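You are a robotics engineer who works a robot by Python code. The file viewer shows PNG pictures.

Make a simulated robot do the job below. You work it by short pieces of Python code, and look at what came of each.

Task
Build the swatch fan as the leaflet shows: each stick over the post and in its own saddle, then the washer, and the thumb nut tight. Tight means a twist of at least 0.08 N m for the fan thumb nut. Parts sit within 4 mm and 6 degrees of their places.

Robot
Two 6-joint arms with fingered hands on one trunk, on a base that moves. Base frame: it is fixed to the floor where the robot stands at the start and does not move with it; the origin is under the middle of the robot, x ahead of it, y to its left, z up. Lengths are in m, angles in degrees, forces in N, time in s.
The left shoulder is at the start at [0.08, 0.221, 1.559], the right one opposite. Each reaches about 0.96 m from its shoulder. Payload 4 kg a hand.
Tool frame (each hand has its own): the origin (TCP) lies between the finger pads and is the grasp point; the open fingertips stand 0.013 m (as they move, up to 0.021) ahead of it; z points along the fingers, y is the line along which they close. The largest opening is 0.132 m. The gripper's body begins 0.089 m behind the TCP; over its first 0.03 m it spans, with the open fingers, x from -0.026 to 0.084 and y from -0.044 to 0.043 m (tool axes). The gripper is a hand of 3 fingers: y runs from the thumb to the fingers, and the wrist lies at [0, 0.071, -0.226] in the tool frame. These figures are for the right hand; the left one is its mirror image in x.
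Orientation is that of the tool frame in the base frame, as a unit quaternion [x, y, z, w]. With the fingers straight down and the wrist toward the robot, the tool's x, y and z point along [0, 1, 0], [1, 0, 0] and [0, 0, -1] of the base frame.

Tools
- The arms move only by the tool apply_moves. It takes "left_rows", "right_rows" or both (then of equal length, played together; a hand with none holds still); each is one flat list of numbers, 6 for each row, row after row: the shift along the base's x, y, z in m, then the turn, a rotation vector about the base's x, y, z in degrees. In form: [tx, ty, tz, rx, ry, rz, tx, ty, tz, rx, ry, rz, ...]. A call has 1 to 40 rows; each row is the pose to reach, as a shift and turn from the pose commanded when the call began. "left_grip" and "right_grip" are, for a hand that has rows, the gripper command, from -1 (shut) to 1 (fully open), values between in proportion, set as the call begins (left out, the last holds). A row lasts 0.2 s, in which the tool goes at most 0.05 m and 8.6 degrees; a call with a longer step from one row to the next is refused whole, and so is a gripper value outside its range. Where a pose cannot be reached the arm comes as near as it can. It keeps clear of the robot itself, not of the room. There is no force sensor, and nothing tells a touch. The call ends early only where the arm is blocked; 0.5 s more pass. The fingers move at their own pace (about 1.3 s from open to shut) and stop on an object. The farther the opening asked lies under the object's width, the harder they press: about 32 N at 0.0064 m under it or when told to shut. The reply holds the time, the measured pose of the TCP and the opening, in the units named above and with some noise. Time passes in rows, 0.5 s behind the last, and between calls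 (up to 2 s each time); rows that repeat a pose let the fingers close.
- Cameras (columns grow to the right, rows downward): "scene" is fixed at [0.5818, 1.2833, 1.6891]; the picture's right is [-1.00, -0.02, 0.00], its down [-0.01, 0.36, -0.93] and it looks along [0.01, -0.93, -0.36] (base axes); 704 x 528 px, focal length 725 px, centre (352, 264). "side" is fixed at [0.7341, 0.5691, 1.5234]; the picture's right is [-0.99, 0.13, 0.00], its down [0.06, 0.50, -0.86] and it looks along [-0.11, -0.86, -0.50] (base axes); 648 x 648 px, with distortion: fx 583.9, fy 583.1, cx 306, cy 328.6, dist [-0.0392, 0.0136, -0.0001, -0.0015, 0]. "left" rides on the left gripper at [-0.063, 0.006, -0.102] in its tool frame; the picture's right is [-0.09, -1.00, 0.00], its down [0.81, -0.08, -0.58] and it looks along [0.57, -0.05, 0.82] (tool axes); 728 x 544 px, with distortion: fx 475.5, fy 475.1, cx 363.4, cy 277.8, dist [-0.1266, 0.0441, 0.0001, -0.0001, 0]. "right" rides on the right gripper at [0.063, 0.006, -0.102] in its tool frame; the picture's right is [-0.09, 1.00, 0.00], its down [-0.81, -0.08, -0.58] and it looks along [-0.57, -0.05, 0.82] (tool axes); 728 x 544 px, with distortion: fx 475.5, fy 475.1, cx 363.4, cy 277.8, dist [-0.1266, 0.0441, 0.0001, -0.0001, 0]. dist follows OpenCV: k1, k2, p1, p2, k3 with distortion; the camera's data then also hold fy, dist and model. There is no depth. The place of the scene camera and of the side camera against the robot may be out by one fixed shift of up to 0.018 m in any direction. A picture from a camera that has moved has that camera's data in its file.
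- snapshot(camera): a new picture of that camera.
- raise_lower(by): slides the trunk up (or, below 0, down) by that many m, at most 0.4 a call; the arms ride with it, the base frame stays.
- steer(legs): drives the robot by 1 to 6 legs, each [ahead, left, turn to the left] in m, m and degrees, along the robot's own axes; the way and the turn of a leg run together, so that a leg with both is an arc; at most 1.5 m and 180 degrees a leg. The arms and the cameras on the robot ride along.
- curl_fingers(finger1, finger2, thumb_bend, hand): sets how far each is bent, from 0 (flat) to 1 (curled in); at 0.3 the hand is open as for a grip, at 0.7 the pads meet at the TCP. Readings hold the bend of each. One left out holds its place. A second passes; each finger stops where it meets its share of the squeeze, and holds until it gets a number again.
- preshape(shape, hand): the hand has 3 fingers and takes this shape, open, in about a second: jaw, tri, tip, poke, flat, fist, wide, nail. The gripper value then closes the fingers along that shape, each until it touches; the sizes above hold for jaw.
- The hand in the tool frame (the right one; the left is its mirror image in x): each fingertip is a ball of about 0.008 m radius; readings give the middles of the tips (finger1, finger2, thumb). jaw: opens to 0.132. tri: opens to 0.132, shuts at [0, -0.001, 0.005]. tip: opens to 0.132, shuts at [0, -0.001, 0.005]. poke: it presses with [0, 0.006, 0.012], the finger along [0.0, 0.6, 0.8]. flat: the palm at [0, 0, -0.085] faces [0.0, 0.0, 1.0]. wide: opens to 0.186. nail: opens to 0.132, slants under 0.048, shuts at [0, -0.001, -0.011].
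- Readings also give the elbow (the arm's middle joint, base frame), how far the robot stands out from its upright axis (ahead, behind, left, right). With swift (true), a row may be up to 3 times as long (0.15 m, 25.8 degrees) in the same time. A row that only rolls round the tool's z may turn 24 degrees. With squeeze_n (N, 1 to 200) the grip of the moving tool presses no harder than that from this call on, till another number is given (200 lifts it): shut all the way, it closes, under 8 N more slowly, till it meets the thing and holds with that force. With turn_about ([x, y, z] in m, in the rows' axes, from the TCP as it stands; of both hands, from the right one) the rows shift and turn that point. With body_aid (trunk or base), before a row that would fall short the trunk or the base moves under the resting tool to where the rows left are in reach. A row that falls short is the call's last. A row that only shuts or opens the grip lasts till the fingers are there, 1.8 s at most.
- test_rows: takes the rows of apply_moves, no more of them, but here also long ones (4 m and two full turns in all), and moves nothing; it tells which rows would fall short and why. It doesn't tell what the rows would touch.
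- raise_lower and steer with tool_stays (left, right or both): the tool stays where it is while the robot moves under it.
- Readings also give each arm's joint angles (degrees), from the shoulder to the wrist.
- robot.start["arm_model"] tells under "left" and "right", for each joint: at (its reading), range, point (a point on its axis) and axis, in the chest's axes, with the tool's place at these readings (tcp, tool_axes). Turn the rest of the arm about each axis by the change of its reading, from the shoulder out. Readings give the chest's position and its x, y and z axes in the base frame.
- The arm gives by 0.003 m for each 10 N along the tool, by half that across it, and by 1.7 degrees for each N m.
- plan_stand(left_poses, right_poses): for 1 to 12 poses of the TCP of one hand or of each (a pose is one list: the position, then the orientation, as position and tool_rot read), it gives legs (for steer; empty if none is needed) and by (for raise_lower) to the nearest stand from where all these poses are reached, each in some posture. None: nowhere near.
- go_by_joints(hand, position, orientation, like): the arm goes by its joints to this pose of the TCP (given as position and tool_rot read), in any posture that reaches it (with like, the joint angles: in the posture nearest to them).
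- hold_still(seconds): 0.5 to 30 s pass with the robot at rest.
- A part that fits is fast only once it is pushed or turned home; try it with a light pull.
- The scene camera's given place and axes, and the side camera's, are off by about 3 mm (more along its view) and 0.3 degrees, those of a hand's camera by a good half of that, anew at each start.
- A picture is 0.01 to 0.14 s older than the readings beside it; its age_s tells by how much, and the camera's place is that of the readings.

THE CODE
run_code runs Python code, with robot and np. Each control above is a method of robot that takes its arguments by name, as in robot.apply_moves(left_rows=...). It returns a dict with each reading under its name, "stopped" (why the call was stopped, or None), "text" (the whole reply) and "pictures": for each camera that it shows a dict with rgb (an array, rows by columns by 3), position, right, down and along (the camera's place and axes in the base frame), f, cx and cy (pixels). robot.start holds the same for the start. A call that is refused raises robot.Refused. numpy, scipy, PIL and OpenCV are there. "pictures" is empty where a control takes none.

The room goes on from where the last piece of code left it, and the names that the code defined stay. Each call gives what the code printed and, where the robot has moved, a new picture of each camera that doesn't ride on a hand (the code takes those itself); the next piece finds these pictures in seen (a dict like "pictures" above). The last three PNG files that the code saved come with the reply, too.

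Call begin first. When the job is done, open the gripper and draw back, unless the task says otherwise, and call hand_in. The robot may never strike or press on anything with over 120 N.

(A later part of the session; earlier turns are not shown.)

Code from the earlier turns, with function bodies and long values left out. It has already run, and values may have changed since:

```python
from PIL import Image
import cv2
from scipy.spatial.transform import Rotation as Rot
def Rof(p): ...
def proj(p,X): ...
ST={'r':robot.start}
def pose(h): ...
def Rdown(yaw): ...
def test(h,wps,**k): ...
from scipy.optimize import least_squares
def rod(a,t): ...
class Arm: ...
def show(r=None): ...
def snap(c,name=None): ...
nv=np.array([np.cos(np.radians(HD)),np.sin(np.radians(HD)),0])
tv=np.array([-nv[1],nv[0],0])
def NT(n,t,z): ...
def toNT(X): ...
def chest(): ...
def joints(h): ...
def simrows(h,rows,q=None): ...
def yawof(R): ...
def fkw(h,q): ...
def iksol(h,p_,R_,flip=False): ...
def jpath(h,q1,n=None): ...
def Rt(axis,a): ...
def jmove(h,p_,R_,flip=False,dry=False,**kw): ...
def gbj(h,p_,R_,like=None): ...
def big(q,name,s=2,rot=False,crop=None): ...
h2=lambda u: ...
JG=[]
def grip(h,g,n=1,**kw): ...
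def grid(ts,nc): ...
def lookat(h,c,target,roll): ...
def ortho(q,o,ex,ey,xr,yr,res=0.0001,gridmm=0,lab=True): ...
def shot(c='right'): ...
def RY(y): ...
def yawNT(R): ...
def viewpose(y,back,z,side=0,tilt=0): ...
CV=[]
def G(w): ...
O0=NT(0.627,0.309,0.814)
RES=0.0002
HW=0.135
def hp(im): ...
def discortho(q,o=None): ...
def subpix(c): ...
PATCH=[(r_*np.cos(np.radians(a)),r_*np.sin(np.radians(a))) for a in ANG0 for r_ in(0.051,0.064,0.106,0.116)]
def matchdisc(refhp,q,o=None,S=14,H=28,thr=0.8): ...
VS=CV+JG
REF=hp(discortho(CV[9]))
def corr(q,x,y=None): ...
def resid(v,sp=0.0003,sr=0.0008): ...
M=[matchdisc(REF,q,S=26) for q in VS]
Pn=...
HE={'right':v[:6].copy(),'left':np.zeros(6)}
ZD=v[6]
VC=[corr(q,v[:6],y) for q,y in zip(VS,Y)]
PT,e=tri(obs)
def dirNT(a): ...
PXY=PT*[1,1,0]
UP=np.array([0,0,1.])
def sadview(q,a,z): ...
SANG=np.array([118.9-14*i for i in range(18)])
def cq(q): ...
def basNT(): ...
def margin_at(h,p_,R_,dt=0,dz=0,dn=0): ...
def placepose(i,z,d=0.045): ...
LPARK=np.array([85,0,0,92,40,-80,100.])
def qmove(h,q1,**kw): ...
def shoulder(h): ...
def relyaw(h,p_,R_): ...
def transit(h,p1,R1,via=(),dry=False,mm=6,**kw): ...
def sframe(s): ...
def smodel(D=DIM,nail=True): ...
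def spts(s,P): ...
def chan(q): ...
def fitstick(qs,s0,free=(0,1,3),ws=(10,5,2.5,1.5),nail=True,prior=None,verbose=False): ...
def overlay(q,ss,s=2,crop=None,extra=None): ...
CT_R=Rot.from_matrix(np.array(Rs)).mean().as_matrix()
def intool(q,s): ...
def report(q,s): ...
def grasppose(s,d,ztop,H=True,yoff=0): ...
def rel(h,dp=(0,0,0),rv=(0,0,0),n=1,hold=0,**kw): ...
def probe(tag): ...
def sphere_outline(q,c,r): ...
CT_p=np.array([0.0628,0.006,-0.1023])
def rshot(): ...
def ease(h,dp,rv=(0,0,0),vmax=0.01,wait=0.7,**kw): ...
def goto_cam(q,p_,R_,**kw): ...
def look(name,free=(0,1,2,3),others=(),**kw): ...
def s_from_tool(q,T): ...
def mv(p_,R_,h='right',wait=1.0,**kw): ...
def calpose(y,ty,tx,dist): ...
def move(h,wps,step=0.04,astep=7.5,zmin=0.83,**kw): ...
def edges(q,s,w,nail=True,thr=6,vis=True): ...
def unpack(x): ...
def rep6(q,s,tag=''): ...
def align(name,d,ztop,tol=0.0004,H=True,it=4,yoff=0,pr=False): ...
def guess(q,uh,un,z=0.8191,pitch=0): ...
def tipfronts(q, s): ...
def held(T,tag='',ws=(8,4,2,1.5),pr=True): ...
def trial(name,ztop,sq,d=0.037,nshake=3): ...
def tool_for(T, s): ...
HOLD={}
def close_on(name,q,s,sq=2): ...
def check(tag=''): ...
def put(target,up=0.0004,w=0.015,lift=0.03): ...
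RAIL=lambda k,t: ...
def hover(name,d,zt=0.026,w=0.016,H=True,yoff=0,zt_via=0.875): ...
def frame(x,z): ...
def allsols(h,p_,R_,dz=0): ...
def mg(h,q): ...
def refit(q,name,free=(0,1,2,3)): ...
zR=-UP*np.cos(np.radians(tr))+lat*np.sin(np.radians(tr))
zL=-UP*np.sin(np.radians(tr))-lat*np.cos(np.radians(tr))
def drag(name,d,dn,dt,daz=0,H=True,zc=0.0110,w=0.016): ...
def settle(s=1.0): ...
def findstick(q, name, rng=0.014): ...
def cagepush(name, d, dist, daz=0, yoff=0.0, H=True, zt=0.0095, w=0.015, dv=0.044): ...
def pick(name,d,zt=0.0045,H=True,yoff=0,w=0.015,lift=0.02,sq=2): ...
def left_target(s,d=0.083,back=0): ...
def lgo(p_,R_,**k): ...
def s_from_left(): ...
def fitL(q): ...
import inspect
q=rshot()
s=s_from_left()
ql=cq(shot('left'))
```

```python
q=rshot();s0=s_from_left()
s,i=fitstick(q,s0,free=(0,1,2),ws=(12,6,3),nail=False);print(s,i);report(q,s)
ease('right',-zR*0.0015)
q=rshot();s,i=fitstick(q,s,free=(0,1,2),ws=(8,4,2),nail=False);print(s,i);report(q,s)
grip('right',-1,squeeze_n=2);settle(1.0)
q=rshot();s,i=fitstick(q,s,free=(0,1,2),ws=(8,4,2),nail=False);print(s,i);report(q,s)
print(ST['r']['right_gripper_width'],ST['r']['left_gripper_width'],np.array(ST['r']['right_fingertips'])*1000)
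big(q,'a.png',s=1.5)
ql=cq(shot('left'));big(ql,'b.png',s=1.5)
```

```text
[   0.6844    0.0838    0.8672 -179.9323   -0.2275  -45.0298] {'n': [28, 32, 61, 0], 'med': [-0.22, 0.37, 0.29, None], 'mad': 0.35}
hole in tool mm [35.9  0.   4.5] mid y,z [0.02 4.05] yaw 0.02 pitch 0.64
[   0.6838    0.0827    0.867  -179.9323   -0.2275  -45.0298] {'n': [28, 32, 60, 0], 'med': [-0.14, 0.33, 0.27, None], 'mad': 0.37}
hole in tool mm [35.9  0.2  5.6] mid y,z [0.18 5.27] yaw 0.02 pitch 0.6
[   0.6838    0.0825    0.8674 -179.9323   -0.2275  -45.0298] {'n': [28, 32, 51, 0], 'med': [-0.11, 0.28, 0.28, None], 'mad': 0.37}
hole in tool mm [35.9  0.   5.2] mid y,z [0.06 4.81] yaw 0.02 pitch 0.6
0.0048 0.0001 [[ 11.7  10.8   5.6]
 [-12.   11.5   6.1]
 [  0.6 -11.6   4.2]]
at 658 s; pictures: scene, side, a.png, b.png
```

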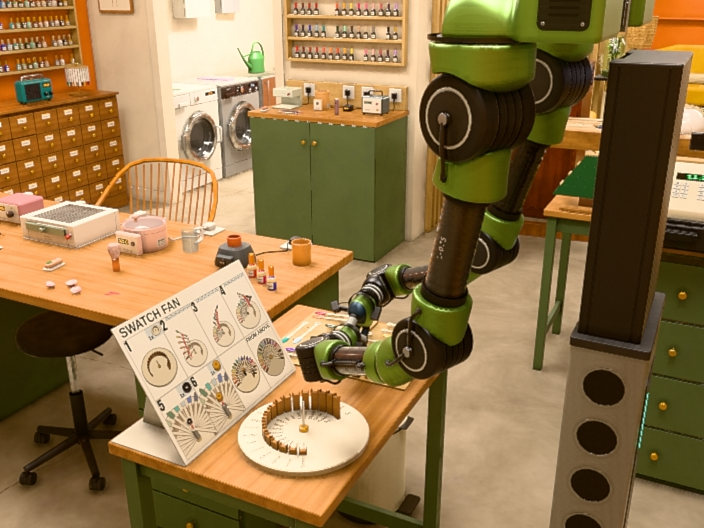

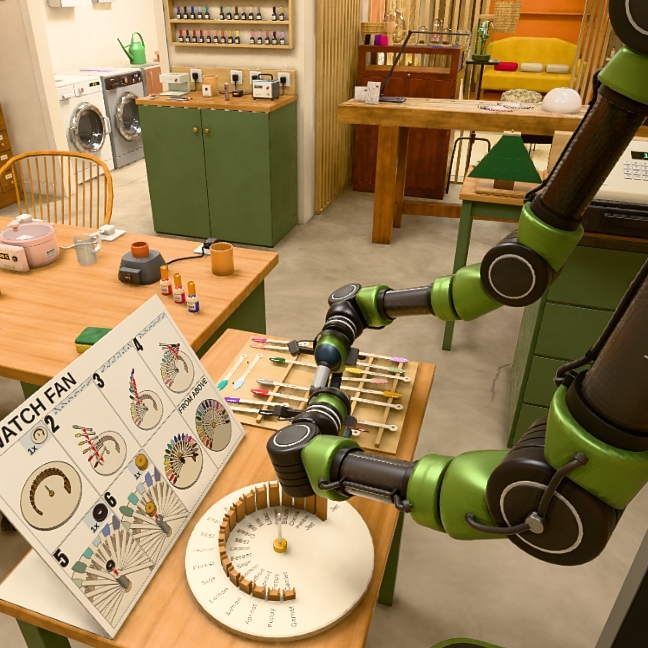

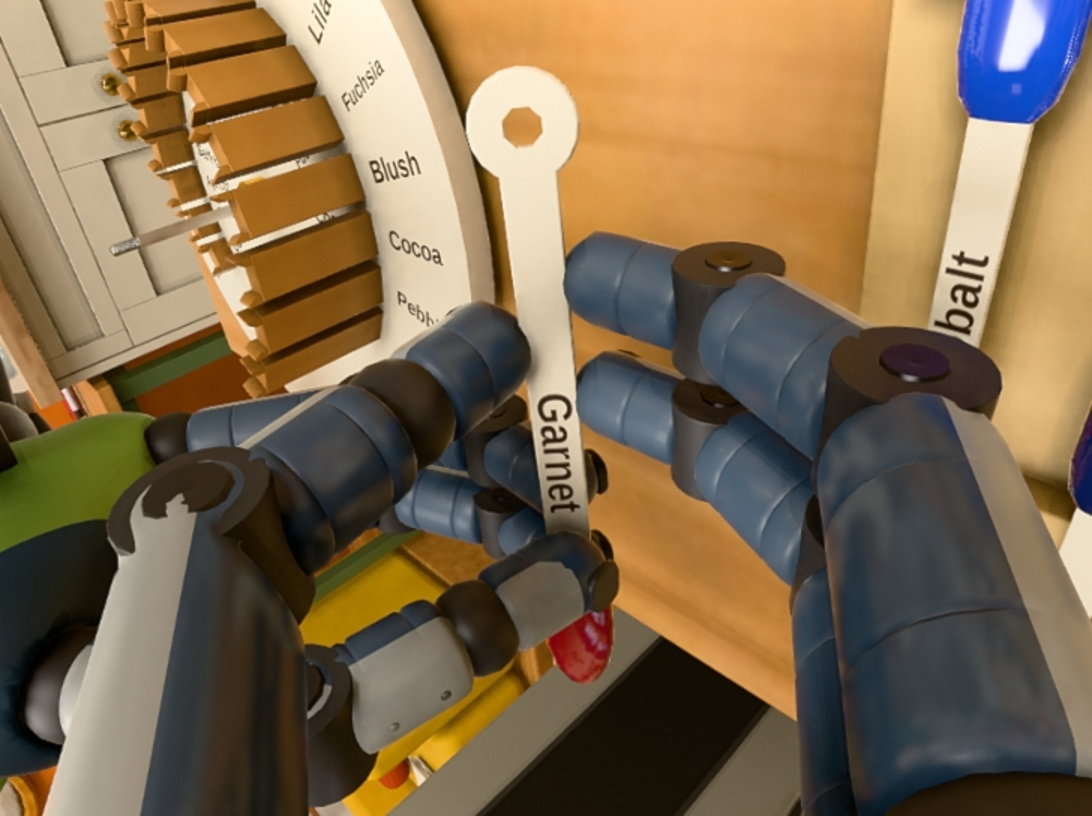

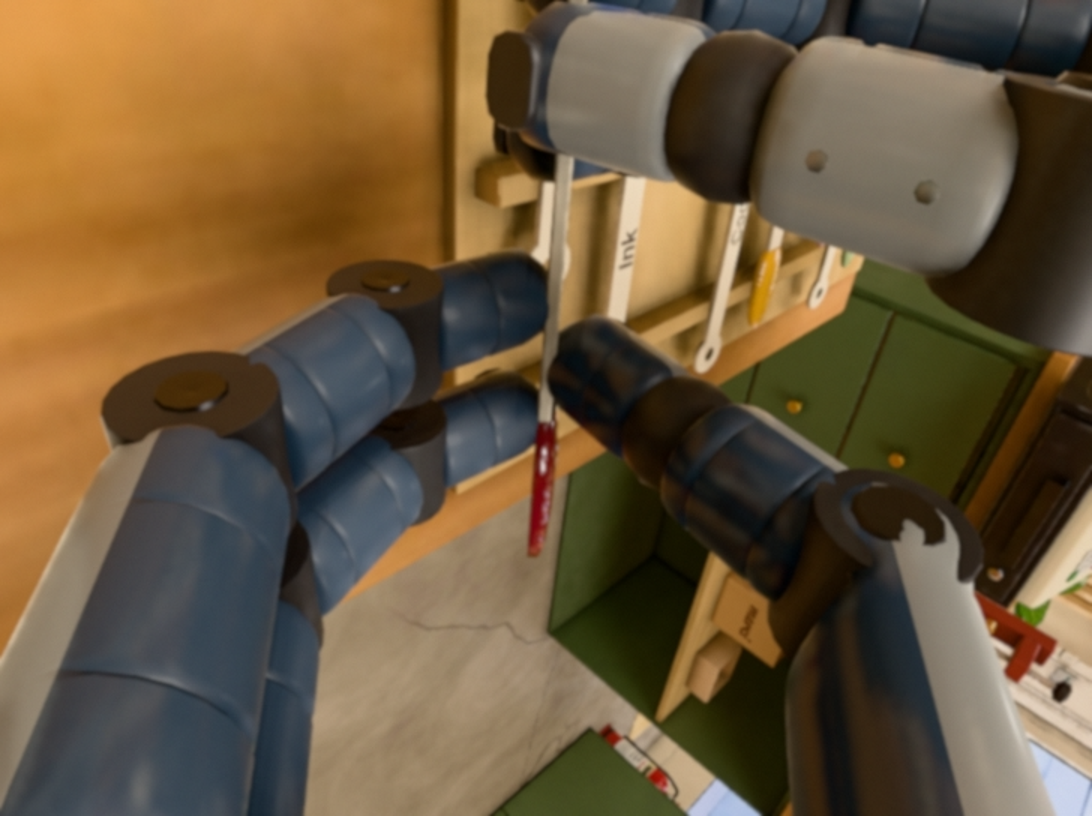

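```python
T0=intool(q,s)
grip('left',G(0.018),n=3);settle(0.5)
q=rshot();s,i=fitstick(q,s,free=(0,1,2),ws=(8,4,2),nail=False);print(s,i);report(q,s)
ease('left',-zL*0.04,wait=0.5)
q=rshot();s,i=fitstick(q,s,free=(0,1,2,3),ws=(8,4,2));print(s,i);report(q,s)
big(q,'a.png',s=1.5)
print(toNT(pose('left')[0]),joints('left'))
```

```text
[   0.6839    0.0819    0.8679 -179.9323   -0.2275  -45.0298] {'n': [28, 32, 61, 0], 'med': [-0.1, 0.21, 0.36, None], 'mad': 0.54}
hole in tool mm [36.   0.1  4.5] mid y,z [0.14 4.1 ] yaw 0.02 pitch 0.6
[   0.6839    0.0827    0.867  -180.9198   -0.2275  -45.0298] {'n': [28, 32, 72, 0], 'med': [0.15, 0.34, -0.16, None], 'mad': 0.33}
hole in tool mm [36.   0.3  5.5] mid y,z [-0.16  5.61] yaw -0.68 pitch -0.1
[0.6006 0.1138 0.8999] [-18.5   0.5   0.   74.5  89.8 -70.6  75.5]
at 663 s; pictures: scene, side, a.png
```

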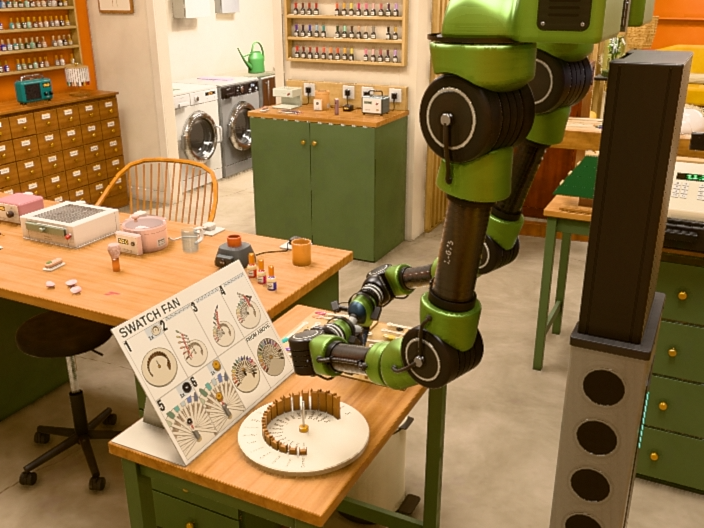

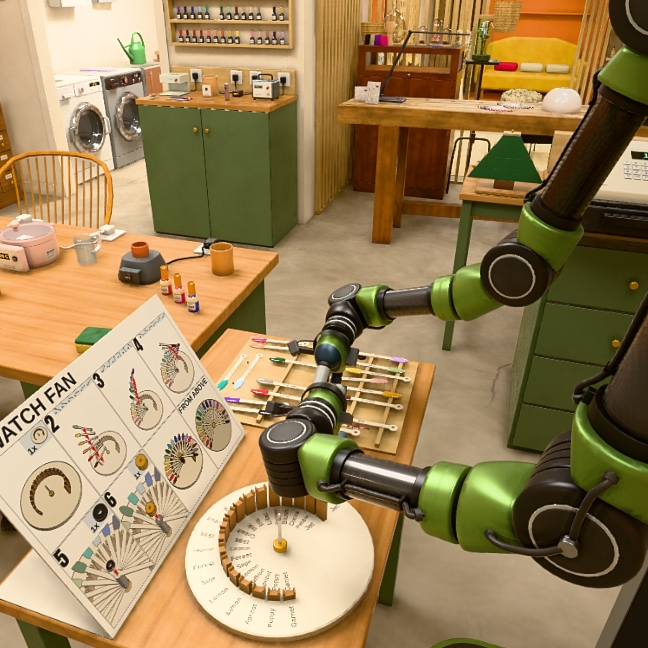

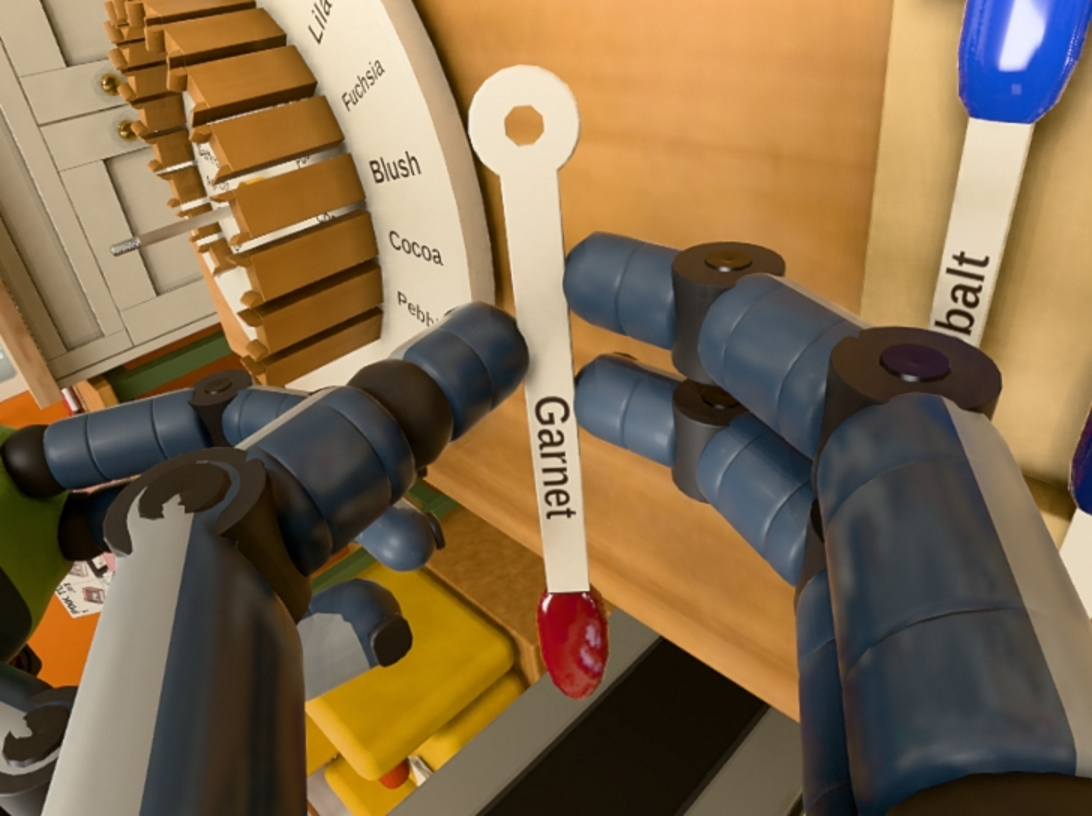

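```python
T=intool(q,s);HOLD.clear();HOLD.update(name='Garnet',T=T,T6=T)
ease('left',-zL*0.09,vmax=0.02,wait=0.5)
print(toNT(pose('left')[0]),joints('left'))
qm=np.array([30,-6,0,108,22,-96,17.])
q0=joints('left')
for a,b in ((q0,qm),(qm,np.array(LPARK,float))):
    for k in np.linspace(0,1,8):
        p_,R_=fkw('left',a+(b-a)*k);print(toNT(p_).round(3),toNT(p_+R_.apply([0,0,-0.1])).round(3),toNT(p_+R_.apply([0,0.07,-0.226])).round(3))
q,s6=check('x')
```

```text
[0.6005 0.1779 0.9637] [ -8.5  -4.6   0.   90.8  85.4 -81.   86.7]
[0.598 0.181 0.965] [0.597 0.252 1.036] [0.597 0.39  1.076]
[0.634 0.234 0.951] [0.615 0.293 1.03 ] [0.601 0.423 1.089]
[0.664 0.294 0.943] [0.63  0.338 1.025] [0.601 0.456 1.102]
[0.686 0.357 0.94 ] [0.639 0.387 1.023] [0.598 0.49  1.116]
[0.698 0.423 0.943] [0.641 0.437 1.024] [0.591 0.522 1.129]
[0.701 0.489 0.949] [0.637 0.489 1.026] [0.58  0.554 1.142]
[0.692 0.553 0.958] [0.626 0.541 1.031] [0.566 0.584 1.156]
[0.673 0.614 0.968] [0.606 0.591 1.038] [0.549 0.612 1.169]
[0.673 0.614 0.968] [0.606 0.591 1.038] [0.549 0.612 1.169]
[0.644 0.677 0.955] [0.589 0.641 1.03 ] [0.528 0.654 1.161]
[0.604 0.732 0.942] [0.563 0.687 1.022] [0.501 0.694 1.152]
[0.557 0.775 0.929] [0.531 0.729 1.014] [0.468 0.731 1.144]
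[0.506 0.807 0.916] [0.494 0.766 1.006] [0.43  0.762 1.135]
[0.455 0.828 0.904] [0.452 0.796 0.999] [0.387 0.788 1.127]
[0.407 0.84  0.894] [0.407 0.821 0.993] [0.339 0.809 1.119]
[0.362 0.845 0.887] [0.36  0.84  0.987] [0.289 0.822 1.111]
x mad0.23 t 666.6 w 0.0056 hole [35.8 -0.3  5.6] mid [0.1 4.1] yaw 0.6 pitch 2.3 roll 1.7 [ 11.1  11.7 -11.6]
at 667 s; pictures: scene, side
```

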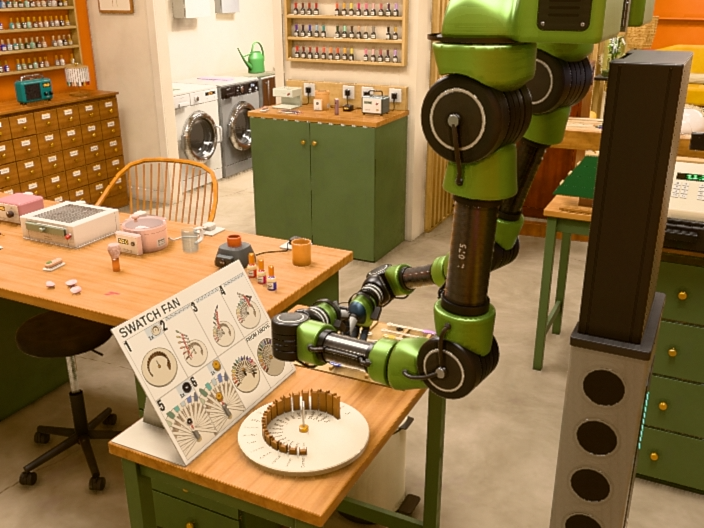

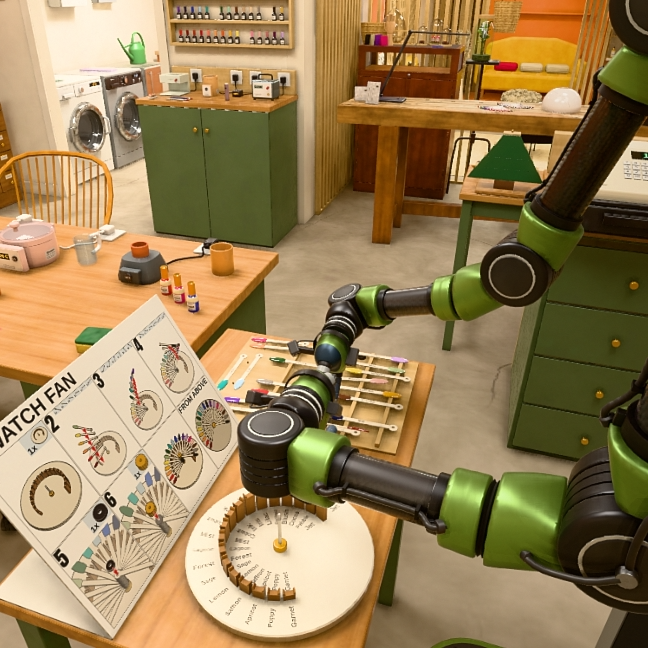

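```python
qmove('left',qm);qmove('left',LPARK);settle(0.5)
print(toNT(pose('left')[0]),joints('left'))
p0,R0=pose('right');R1=RY(-90)
ease('right',NT(0.647,0.082,0.88)-p0,np.degrees((R1*R0.inv()).as_rotvec()))
q,s6=check('upright');print(s6)
s,i=fitstick(q,s_from_tool(q,HOLD['T']),free=(0,1,2,3),ws=(6,3,1.5));print(s,i);report(q,s)
Image.fromarray(overlay(q,[s6],s=1.5)).save('a.png')
```

```text
[0.3648 0.8427 0.8858] [ 84.8   0.    0.   92.   39.9 -79.7 100.2]
upright mad0.17 t 679.0 w 0.0055 hole [36.1  0.1  4. ] mid [0.3 3.2] yaw 0.4 pitch 1.3 roll 0.3 [ 11.1  11.7 -11.6]
[   0.6826    0.0804    0.8763 -179.5407    1.445     0.1812]
[  0.6827   0.0804   0.8766 180.3749   0.083   -0.1682] {'n': [28, 32, 71, 0], 'med': [-0.01, 0.09, -0.0, None], 'mad': 0.22}
hole in tool mm [36.2  0.1  3.7] mid y,z [0.29 3.79] yaw 0.33 pitch -0.09
at 679 s; pictures: scene, side, a.png
```

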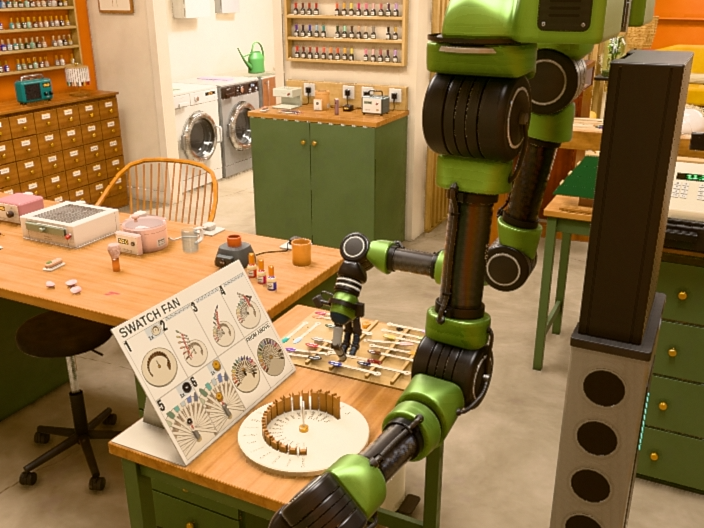

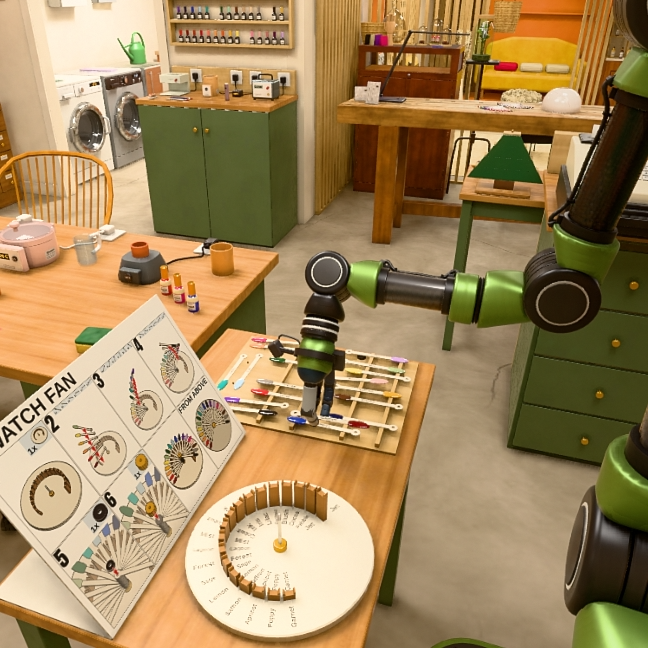

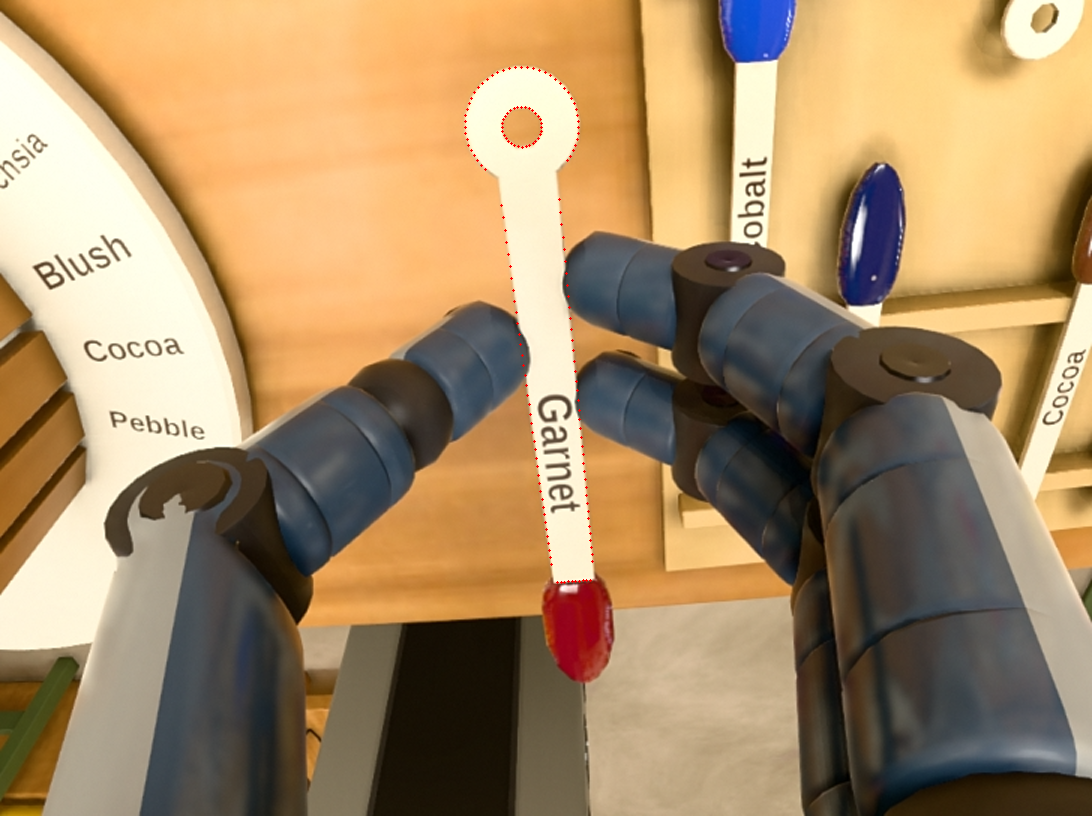

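```python
HOLD['T']=intool(q,s);HOLD['T6']=intool(q,s6)
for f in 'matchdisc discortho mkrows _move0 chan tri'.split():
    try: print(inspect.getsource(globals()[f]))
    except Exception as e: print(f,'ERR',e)
print(type(REF),np.shape(REF),np.shape(PATCH),O0,toNT(O0),type(VC),len(VC),PT,PXY,ZD)
print(PATCH[:5])
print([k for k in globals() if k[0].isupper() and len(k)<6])
print(HE,CT_p,CT_R)
```

```text
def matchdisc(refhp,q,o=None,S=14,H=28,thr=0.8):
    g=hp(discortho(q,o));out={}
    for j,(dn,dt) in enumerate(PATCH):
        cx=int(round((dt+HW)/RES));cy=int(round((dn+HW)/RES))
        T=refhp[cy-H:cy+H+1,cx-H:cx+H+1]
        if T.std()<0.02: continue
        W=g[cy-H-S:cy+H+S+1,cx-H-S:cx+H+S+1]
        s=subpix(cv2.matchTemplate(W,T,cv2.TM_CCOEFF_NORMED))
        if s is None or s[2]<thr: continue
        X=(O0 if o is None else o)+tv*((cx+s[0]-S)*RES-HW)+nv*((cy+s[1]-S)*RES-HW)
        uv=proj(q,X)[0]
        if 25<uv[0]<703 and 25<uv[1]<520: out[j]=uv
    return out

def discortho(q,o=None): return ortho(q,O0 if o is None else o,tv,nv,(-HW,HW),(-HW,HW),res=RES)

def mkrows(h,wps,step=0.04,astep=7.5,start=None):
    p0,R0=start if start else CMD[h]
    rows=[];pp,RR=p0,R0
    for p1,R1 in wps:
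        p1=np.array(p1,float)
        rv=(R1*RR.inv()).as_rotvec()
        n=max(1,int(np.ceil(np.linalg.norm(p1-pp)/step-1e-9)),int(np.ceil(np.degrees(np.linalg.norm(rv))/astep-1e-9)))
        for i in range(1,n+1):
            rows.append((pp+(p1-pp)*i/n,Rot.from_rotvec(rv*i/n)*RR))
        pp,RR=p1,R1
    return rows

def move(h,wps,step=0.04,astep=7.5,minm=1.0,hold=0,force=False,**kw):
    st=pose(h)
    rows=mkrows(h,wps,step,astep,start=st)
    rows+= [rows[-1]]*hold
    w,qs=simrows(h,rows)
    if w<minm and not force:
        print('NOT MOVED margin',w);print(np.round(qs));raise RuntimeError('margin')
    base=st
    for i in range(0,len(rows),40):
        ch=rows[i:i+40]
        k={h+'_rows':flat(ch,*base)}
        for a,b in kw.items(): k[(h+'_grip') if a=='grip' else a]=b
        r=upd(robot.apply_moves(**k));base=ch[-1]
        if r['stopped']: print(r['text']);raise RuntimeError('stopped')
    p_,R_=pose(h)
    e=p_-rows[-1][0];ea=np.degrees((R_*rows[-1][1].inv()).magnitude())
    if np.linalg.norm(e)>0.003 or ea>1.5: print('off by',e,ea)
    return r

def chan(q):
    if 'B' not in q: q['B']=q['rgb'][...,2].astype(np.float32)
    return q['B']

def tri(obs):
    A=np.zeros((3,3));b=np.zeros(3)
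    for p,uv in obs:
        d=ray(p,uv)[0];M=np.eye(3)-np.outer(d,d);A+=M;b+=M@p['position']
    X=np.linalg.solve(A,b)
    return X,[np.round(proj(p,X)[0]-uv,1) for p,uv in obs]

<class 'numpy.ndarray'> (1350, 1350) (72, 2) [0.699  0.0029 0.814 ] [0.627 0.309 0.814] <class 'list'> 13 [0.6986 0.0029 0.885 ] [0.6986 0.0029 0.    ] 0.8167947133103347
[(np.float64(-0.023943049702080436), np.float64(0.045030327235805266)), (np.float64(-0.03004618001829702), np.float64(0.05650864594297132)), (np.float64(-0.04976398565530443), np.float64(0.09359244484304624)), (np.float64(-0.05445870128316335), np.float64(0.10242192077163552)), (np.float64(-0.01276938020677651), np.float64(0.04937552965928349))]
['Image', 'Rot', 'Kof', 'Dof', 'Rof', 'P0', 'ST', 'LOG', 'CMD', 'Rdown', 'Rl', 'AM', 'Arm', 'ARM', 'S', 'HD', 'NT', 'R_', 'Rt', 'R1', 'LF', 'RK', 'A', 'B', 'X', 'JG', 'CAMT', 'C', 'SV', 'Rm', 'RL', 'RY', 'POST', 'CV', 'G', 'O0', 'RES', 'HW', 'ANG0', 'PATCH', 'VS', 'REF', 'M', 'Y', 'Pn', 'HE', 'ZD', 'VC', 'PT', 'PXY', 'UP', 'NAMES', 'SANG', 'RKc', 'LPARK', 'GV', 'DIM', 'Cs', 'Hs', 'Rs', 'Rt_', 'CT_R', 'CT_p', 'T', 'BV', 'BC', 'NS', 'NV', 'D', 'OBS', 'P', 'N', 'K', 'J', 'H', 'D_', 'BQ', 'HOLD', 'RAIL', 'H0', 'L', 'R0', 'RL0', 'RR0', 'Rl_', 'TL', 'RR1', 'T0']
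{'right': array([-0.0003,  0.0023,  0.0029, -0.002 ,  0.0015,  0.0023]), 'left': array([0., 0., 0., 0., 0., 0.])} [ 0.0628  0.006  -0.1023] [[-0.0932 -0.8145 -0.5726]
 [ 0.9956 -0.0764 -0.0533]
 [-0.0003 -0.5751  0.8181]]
at 679 s; pictures: none, as the robot has not moved
```

```python
def stick_target(i,ztop,off=(0,0),daz=0):
    n_,t_,_=toNT(PT);return np.array([n_+off[0],t_+off[1],ztop,SANG[i]+daz,0,0])
def flatT(T): return (T[0],np.array([T[1][0],T[1][1],0])/np.linalg.norm(T[1][:2]),np.array([0,0,-1.]))
p_,R_=tool_for(flatT(HOLD['T']),stick_target(0,0.910,(0.014,0.008)))
print(toNT(p_),yawNT(R_),margin_at('right',p_,R_))
p0,R0=pose('right')
transit('right',p_,R_,via=[np.r_[p0[:2],0.915]],dry=True)
mv(p_,R_,via=[np.r_[p0[:2],0.915]]);settle(0.5)
q=rshot();JV=[q]
Image.fromarray(overlay(q,[s_from_tool(q,HOLD['T6'])],s=1.5,extra=[PT,PXY+UP*0.825])).save('a.png')
```

```text
[0.6234 0.3486 0.9137] -151.43431489308753 (np.float64(12.125708436378204), array([ -45.4764,    9.0071,    0.    ,   86.0451,  -12.6729,  -56.9149, -159.8743]))
turn 299 tilt 30.0 margin 6.035849932634278
at 690 s; pictures: scene, side, a.png
```

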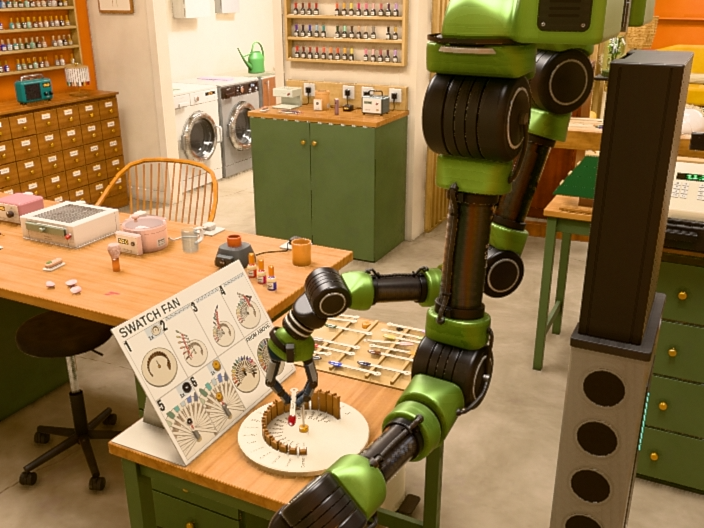

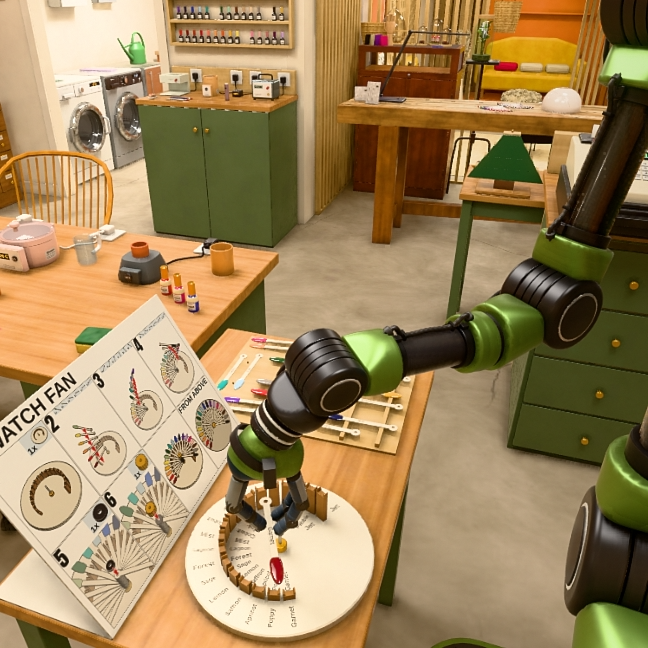

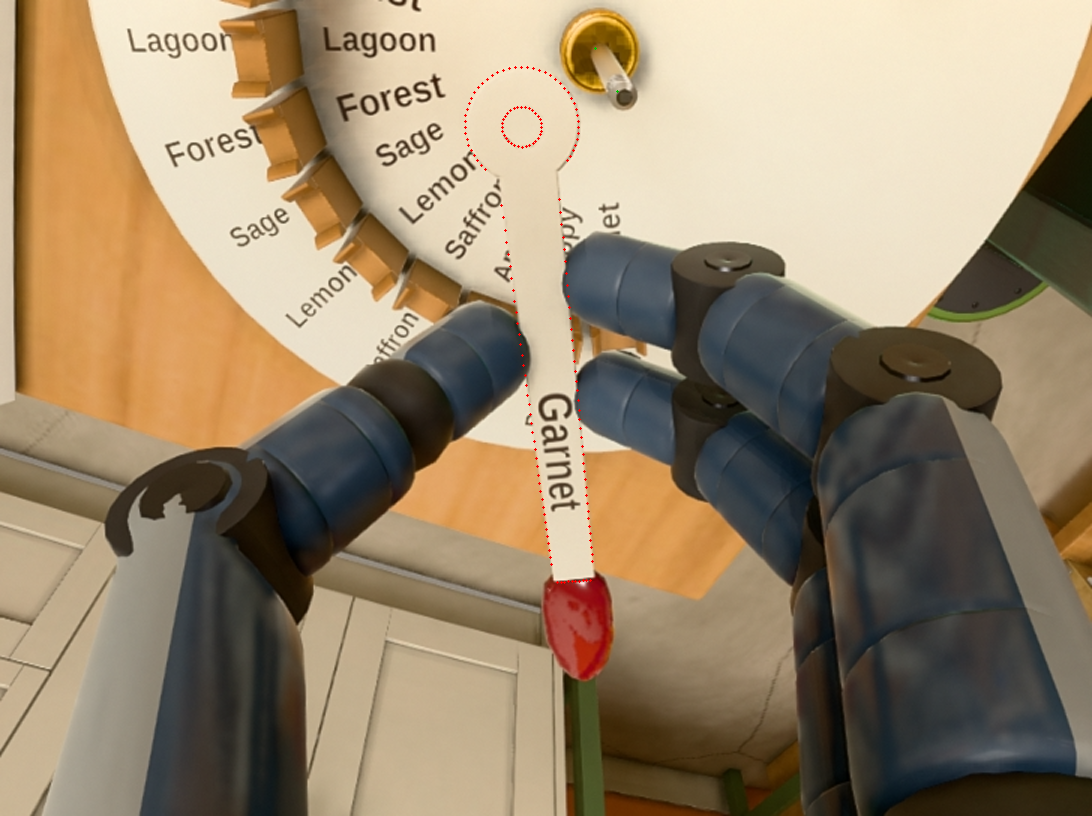

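```python
p0,R0=pose('right')
def at(off,z,i=0):
    q=rshot();p_,R_=tool_for(flatT(HOLD['T']),stick_target(i,z,off));goto_cam(q,p_,R_,wait=1.0);return rshot()
ey=dirNT(SANG[0]+90);ex=dirNT(SANG[0])
def off2(a,b): v=toNT(ex*a+ey*b);return (v[0],v[1])
for a,b,z in ((0,0.03,0.905),(0,-0.03,0.905),(0.018,0,0.905),(0.0,0.016,0.900)):
    JV.append(at(off2(a,b),z))
ts=[]
for q in JV:
    u=proj(q,PT)[0];x0,y0=int(u[0])-30,int(u[1])-30;print(u)
    im=cv2.getRectSubPix(q['rgb'],(61,61),(float(u[0]),float(u[1])));im=cv2.resize(im,None,fx=6,fy=6,interpolation=cv2.INTER_CUBIC)
    cv2.drawMarker(im,(183,183),(255,0,0),cv2.MARKER_CROSS,10,1);ts.append(im)
Image.fromarray(np.vstack([np.hstack(ts[:3]),np.hstack(ts[3:]+[ts[0]*0])])).save('a.png')
```

```text
[411.3703  60.5783]
[235.0704  75.05  ]
[465.6707  56.2136]
[344.572  -10.4723]
[278.005   72.5017]
at 702 s; pictures: scene, side, a.png
```

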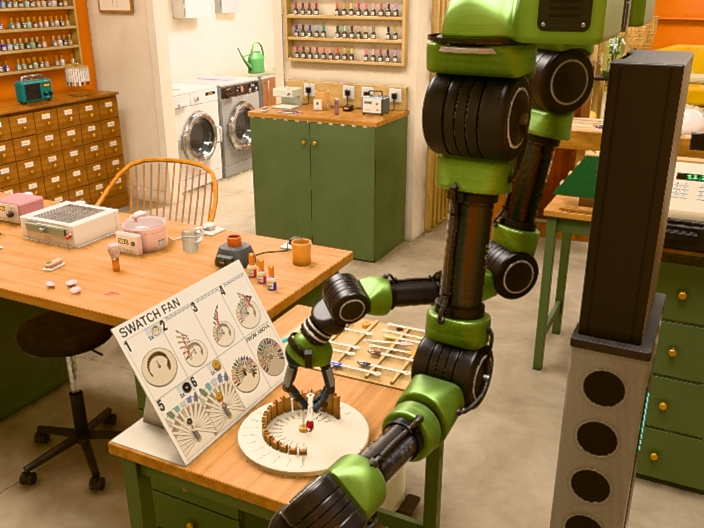

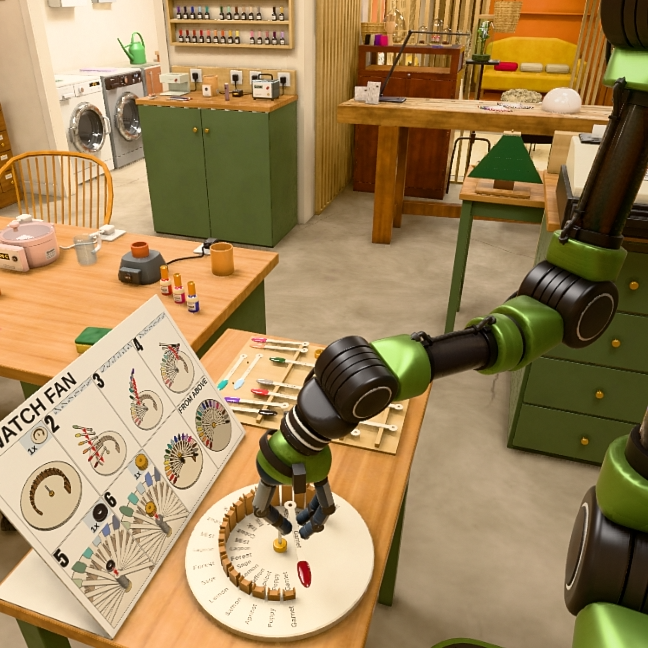

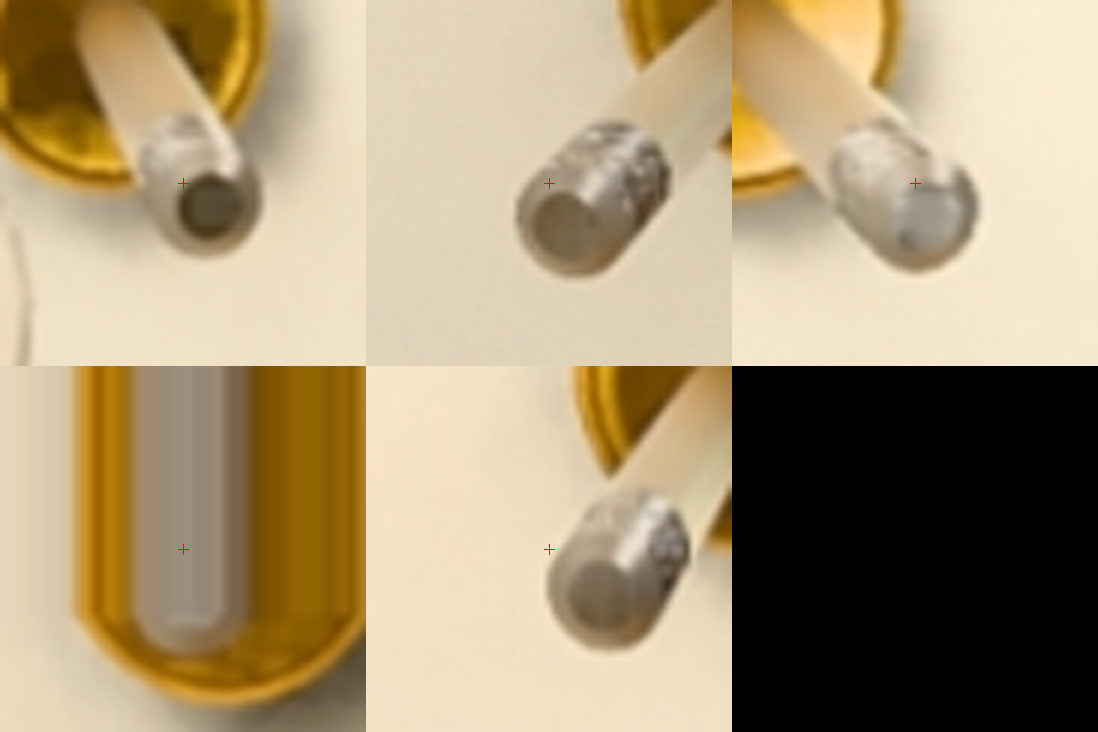

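```python
print(type(VC[0]),VC[0].keys() if isinstance(VC[0],dict) else [type(a) for a in VC[0]],np.shape(Pn),type(JG),len(JG),type(M),type(VS),len(VS),type(CV),len(CV),RES,HW)
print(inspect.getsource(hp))
MJ=[matchdisc(REF,q,S=26) for q in JV]
print([len(m) for m in MJ])
Image.fromarray(np.clip(REF*60+128,0,255).astype(np.uint8)).resize((900,900)).save('a.png')
print([ (toNT(q['position']).round(3)) for q in VC] if isinstance(VC[0],dict) else '')
```

```text
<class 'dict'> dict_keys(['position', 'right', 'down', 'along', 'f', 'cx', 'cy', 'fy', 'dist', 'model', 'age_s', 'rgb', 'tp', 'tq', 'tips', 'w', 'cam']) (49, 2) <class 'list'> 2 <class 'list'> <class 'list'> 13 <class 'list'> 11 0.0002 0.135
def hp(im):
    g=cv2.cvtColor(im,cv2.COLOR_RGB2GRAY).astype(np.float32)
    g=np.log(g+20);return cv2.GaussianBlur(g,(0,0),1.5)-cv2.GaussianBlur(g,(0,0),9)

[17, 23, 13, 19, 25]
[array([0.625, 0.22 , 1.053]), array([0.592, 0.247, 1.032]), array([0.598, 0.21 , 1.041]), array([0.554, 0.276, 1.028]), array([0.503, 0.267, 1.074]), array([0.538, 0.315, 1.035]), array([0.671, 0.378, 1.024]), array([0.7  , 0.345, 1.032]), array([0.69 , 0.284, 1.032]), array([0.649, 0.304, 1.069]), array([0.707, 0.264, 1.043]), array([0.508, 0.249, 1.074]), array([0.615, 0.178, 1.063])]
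at 702 s; pictures: a.png
```

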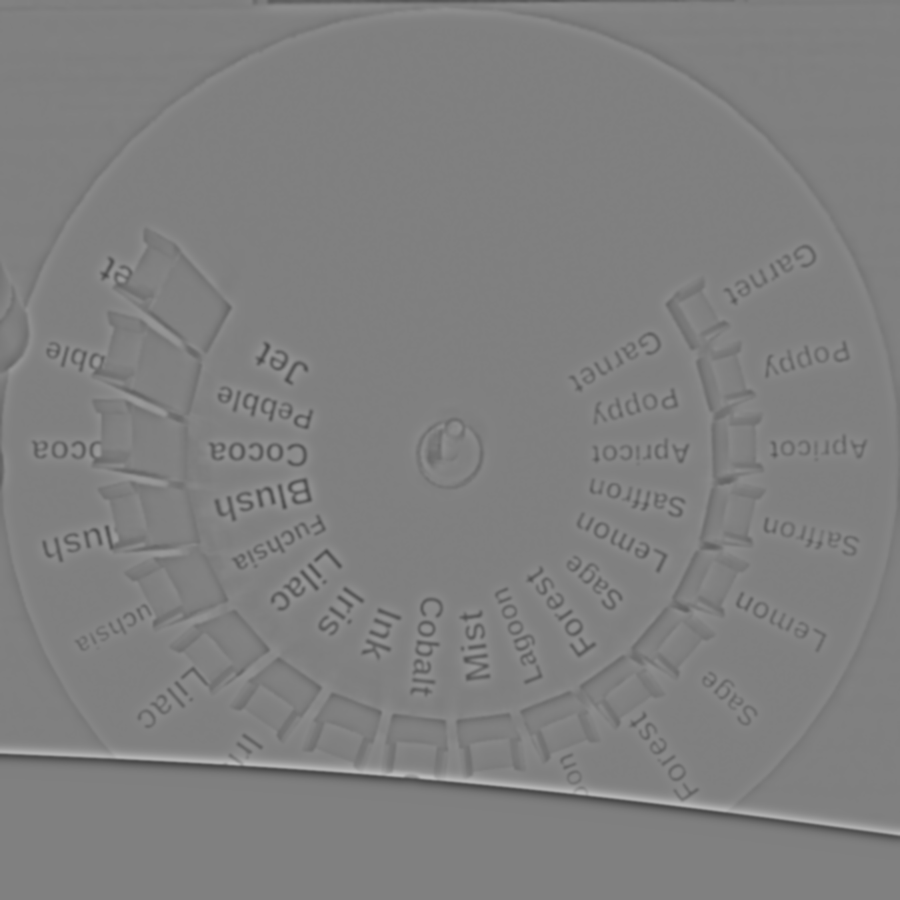

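```python
VV=[cq(q) for q in VS];MV=[matchdisc(REF,q,S=26) for q in VV];print([len(m) for m in MV])
AV=VV+JV;AM_=MV+MJ
PO={0:(208,207),1:(564-366,225),2:(928-732,217),4:(600-366,593-366)}
PO={13+k:proj(JV[k],PT)[0]+(np.array(v_)-182.5)/6 for k,v_ in PO.items()}
cnt={j:sum(j in m for m in AM_) for j in range(72)};IDS=[j for j in range(72) if cnt[j]>=3];print(len(IDS))
P0n=np.array([toNT(O0)[:2]+np.array(PATCH[j]) for j in IDS]);IX={j:k for k,j in enumerate(IDS)}
def camd(q,x):
    c=dict(q);c['position']=q['position']+x[:3];R=Rot.from_rotvec(x[3:]).as_matrix()@Rof(q);c['right'],c['down'],c['along']=R.T;return c
nV=len(AV)
def unpack(x): return x[:nV*6].reshape(-1,6)*1e-3,P0n+x[nV*6:nV*6+2*len(IDS)].reshape(-1,2)*1e-3,0.816+x[-4]*1e-3,PT+x[-3:]*1e-3
def fb(x,pr=False):
    cs,Pn_,z,pt=unpack(x);X=Pn_[:,:1]*nv+Pn_[:,1:]*tv+UP*z;r=[];rp=[]
    for k,(q,m) in enumerate(zip(AV,AM_)):
        c=camd(q,cs[k]);js=[j for j in m if j in IX]
        if js: e=proj(c,X[[IX[j] for j in js]])-np.array([m[j] for j in js]);r.append(e.ravel()/0.15)
        if pr and js: print(k,len(js),np.median(np.abs(e)).round(2),(cs[k][:3]*1000).round(1),np.degrees(cs[k][3:]).round(2))
        if k in PO:
            e=(proj(c,pt)[0]-PO[k]);r.append(e/0.3)
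            if pr: print('   post',e)
        rp.append(cs[k]/(np.r_[[0.002]*3,[0.006]*3] if k<13 else np.r_[[0.0007]*3,[0.003]*3]))
    return np.concatenate(r+rp)
so=least_squares(fb,np.zeros(nV*6+2*len(IDS)+4),loss='soft_l1',f_scale=1.5,max_nfev=25)
fb(so.x,True);cs,DPn,DZ,PTn=unpack(so.x);print(DZ,toNT(PTn),toNT(PT))
```

```text
[46, 38, 47, 47, 45, 48, 36, 40, 35, 57, 50, 45, 41]
51
0 46 0.02 [-0.2  1.  -1. ] [ 0.08 -0.01 -0.08]
1 38 0.03 [-0.4  0.1  0.8] [-0.   -0.04 -0.03]
2 47 0.03 [-1.7  2.  -0.5] [ 0.02 -0.2   0.31]
3 47 0.03 [-1.   0.4 -0.5] [-0.07 -0.13  0.13]
4 45 0.02 [-1.8  1.  -1.5] [ 0.08 -0.11 -0.02]
5 48 0.03 [-0.8  1.1 -1.1] [-0.01 -0.07  0.04]
6 36 0.04 [-1.6  0.9 -2.6] [-0.03 -0.03 -0.07]
7 40 0.03 [1.2 1.2 0.3] [ 0.05  0.22 -0.1 ]
8 34 0.03 [ 0.3  1.5 -0.6] [ 0.04 -0.02 -0.11]
9 50 0.03 [-0.2  1.  -0.3] [-0.   -0.07 -0.06]
10 50 0.03 [ 0.1  1.6 -0.7] [ 0.09  0.04 -0.01]
11 45 0.03 [-0.7  0.7 -1.4] [ 0.03  0.04 -0.09]
12 41 0.03 [ 0.2  1.3 -1.1] [ 0.01 -0.02  0.07]
13 17 0.04 [ 0.4 -0.1  0.5] [ 0.13 -0.04 -0.01]
   post [ 0.0512 -0.1235]
14 23 0.02 [-0.1 -0.7  0.6] [ 0.08  0.02 -0.07]
   post [-0.04    0.0064]
15 13 0.02 [-0.1 -0.1 -0.4] [ 0.04  0.07 -0.03]
   post [-0.0551 -0.0295]
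16 19 0.03 [-0.2 -0.3  0.8] [0.04 0.08 0.1 ]
17 25 0.03 [ 1.5 -0.5 -0.1] [-0.02  0.    0.01]
   post [0.0483 0.1393]
0.8182033189392844 [0.6256 0.3096 0.8861] [0.6266 0.3088 0.885 ]
at 702 s; pictures: none, as the robot has not moved
```

```python
DX=DPn[:,:1]*nv+DPn[:,1:]*tv+UP*DZ
PT_old=PT.copy();PT=PTn.copy();PXY=PT*[1,1,0]
JOFF=np.zeros(6)   # last correction from readings frame to jig frame
def setcam(c):
    c['TR']=Rof(c)@CT_R.T;c['tp']=c['position']-c['TR']@CT_p;return c
def jigloc(q,x0=None,S=20,pr=False,minn=5):
    global JOFF
    x=JOFF.copy() if x0 is None else np.array(x0,float)
    c=camd(q,x);m=matchdisc(REF,c,S=S,thr=0.75);js=[j for j in m if j in IX]
    if len(js)<minn: raise RuntimeError('jigloc few %d'%len(js))
    X=DX[[IX[j] for j in js]];U=np.array([m[j] for j in js]);xp=x.copy()
    sg=np.r_[[0.002]*3,[0.003]*3]
    def f(y,ok): return np.r_[((proj(camd(q,y*1e-3),X[ok])-U[ok])/0.08).ravel(),(y*1e-3-xp)/sg]
    ok=np.ones(len(js),bool);y=least_squares(f,x*1e3,args=(ok,),loss='soft_l1',f_scale=2).x
    e=np.linalg.norm(proj(camd(q,y*1e-3),X)-U,axis=1);ok=e<max(0.3,2.5*np.median(e))
    y=least_squares(f,y,args=(ok,),loss='cauchy',f_scale=2).x;x=y*1e-3
    c=setcam(camd(q,x));c['jn']=int(ok.sum());c['je']=float(np.median(e));c['jx']=x
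    if c['je']>0.3 or c['jn']<minn: raise RuntimeError('jigloc bad %s %s'%(c['jn'],c['je']))
    JOFF=0.7*JOFF+0.3*x
    if pr: print('jig n',c['jn'],'e',round(c['je'],2),(x[:3]*1000).round(1),np.degrees(x[3:]).round(2))
    return c
def jshot(**k): return jigloc(rshot(),**k)
def holeerr(q,T=None):
    T=T or HOLD['T'];o=q['tp']+q['TR']@(T[0]-T[2]*0.0012);e=q['TR'].T@((PT-o)*[1,1,0]);s=s_from_tool(q,T)
    return e[:2],s
def holeview(q,T=None,sc=6,r=45,mark=True):
    T=T or HOLD['T'];s=s_from_tool(q,T);u=proj(q,sframe(s)[0])[0]
    im=cv2.getRectSubPix(q['rgb'],(2*r+1,2*r+1),(float(u[0]),float(u[1])));im=cv2.resize(im,None,fx=sc,fy=sc,interpolation=cv2.INTER_CUBIC)
    if mark:
        P,N,K=smodel();c0=(2*r+1)*sc/2-0.5
        for v_ in proj(q,spts(s,P[K<2][::2])): cv2.circle(im,tuple(np.round((v_-u)*sc+c0).astype(int).tolist()),1,(255,0,0),-1)
        for a in np.radians(np.arange(0,360,45)):
            v_=proj(q,PT+0.0015*np.array([np.cos(a),np.sin(a),0]))[0];cv2.circle(im,tuple(np.round((v_-u)*sc+c0).astype(int).tolist()),1,(0,200,0),-1)
    return im
def servo(i,z,tol=0.0003,it=6,pitch=0,pr=True,ztol=0.001):
    for k in range(it+1):
        q=jshot();e,s=holeerr(q);da=(s[3]-SANG[i]+180)%360-180
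        if pr: print('   err mm',(e*1000).round(2),'z %.4f daz %.1f pitch %.1f'%(s[2],da,s[4]),'n',q['jn'])
        if (np.linalg.norm(e)<tol and abs(s[2]-z)<ztol and abs(da)<0.7) or k==it: break
        t=stick_target(i,z);t[4]=pitch;p_,R_=tool_for(flatT(HOLD['T']),t)
        rv=np.degrees((R_*Rot.from_matrix(q['TR']).inv()).as_rotvec())
        if np.linalg.norm(rv)<0.6:
            o=sframe(s)[0];ease('right',NT(*t[:3])-o,wait=0.8)
        else: ease('right',p_-q['tp'],rv,wait=0.8)
    return q,e,s
q,e,s=servo(0,0.8925)
Image.fromarray(np.hstack([holeview(q),holeview(q,mark=False)])).save('a.png')
```

```text
Traceback (most recent call last):
  File "code97", line 46, in <module>
    q,e,s=servo(0,0.8925)
          ~~~~~^^^^^^^^^^
  File "code97", line 37, in servo
    q=jshot();e,s=holeerr(q);da=(s[3]-SANG[i]+180)%360-180
  File "code97", line 22, in jshot
    def jshot(**k): return jigloc(rshot(),**k)
                           ~~~~~~^^^^^^^^^^^^^
  File "code97", line 10, in jigloc
    if len(js)<minn: raise RuntimeError('jigloc few %d'%len(js))
                     ^^^^^^^^^^^^^^^^^^^^^^^^^^^^^^^^^^^^^^^^^^^
RuntimeError: jigloc few 1
at 702 s; pictures: none, as the robot has not moved
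```

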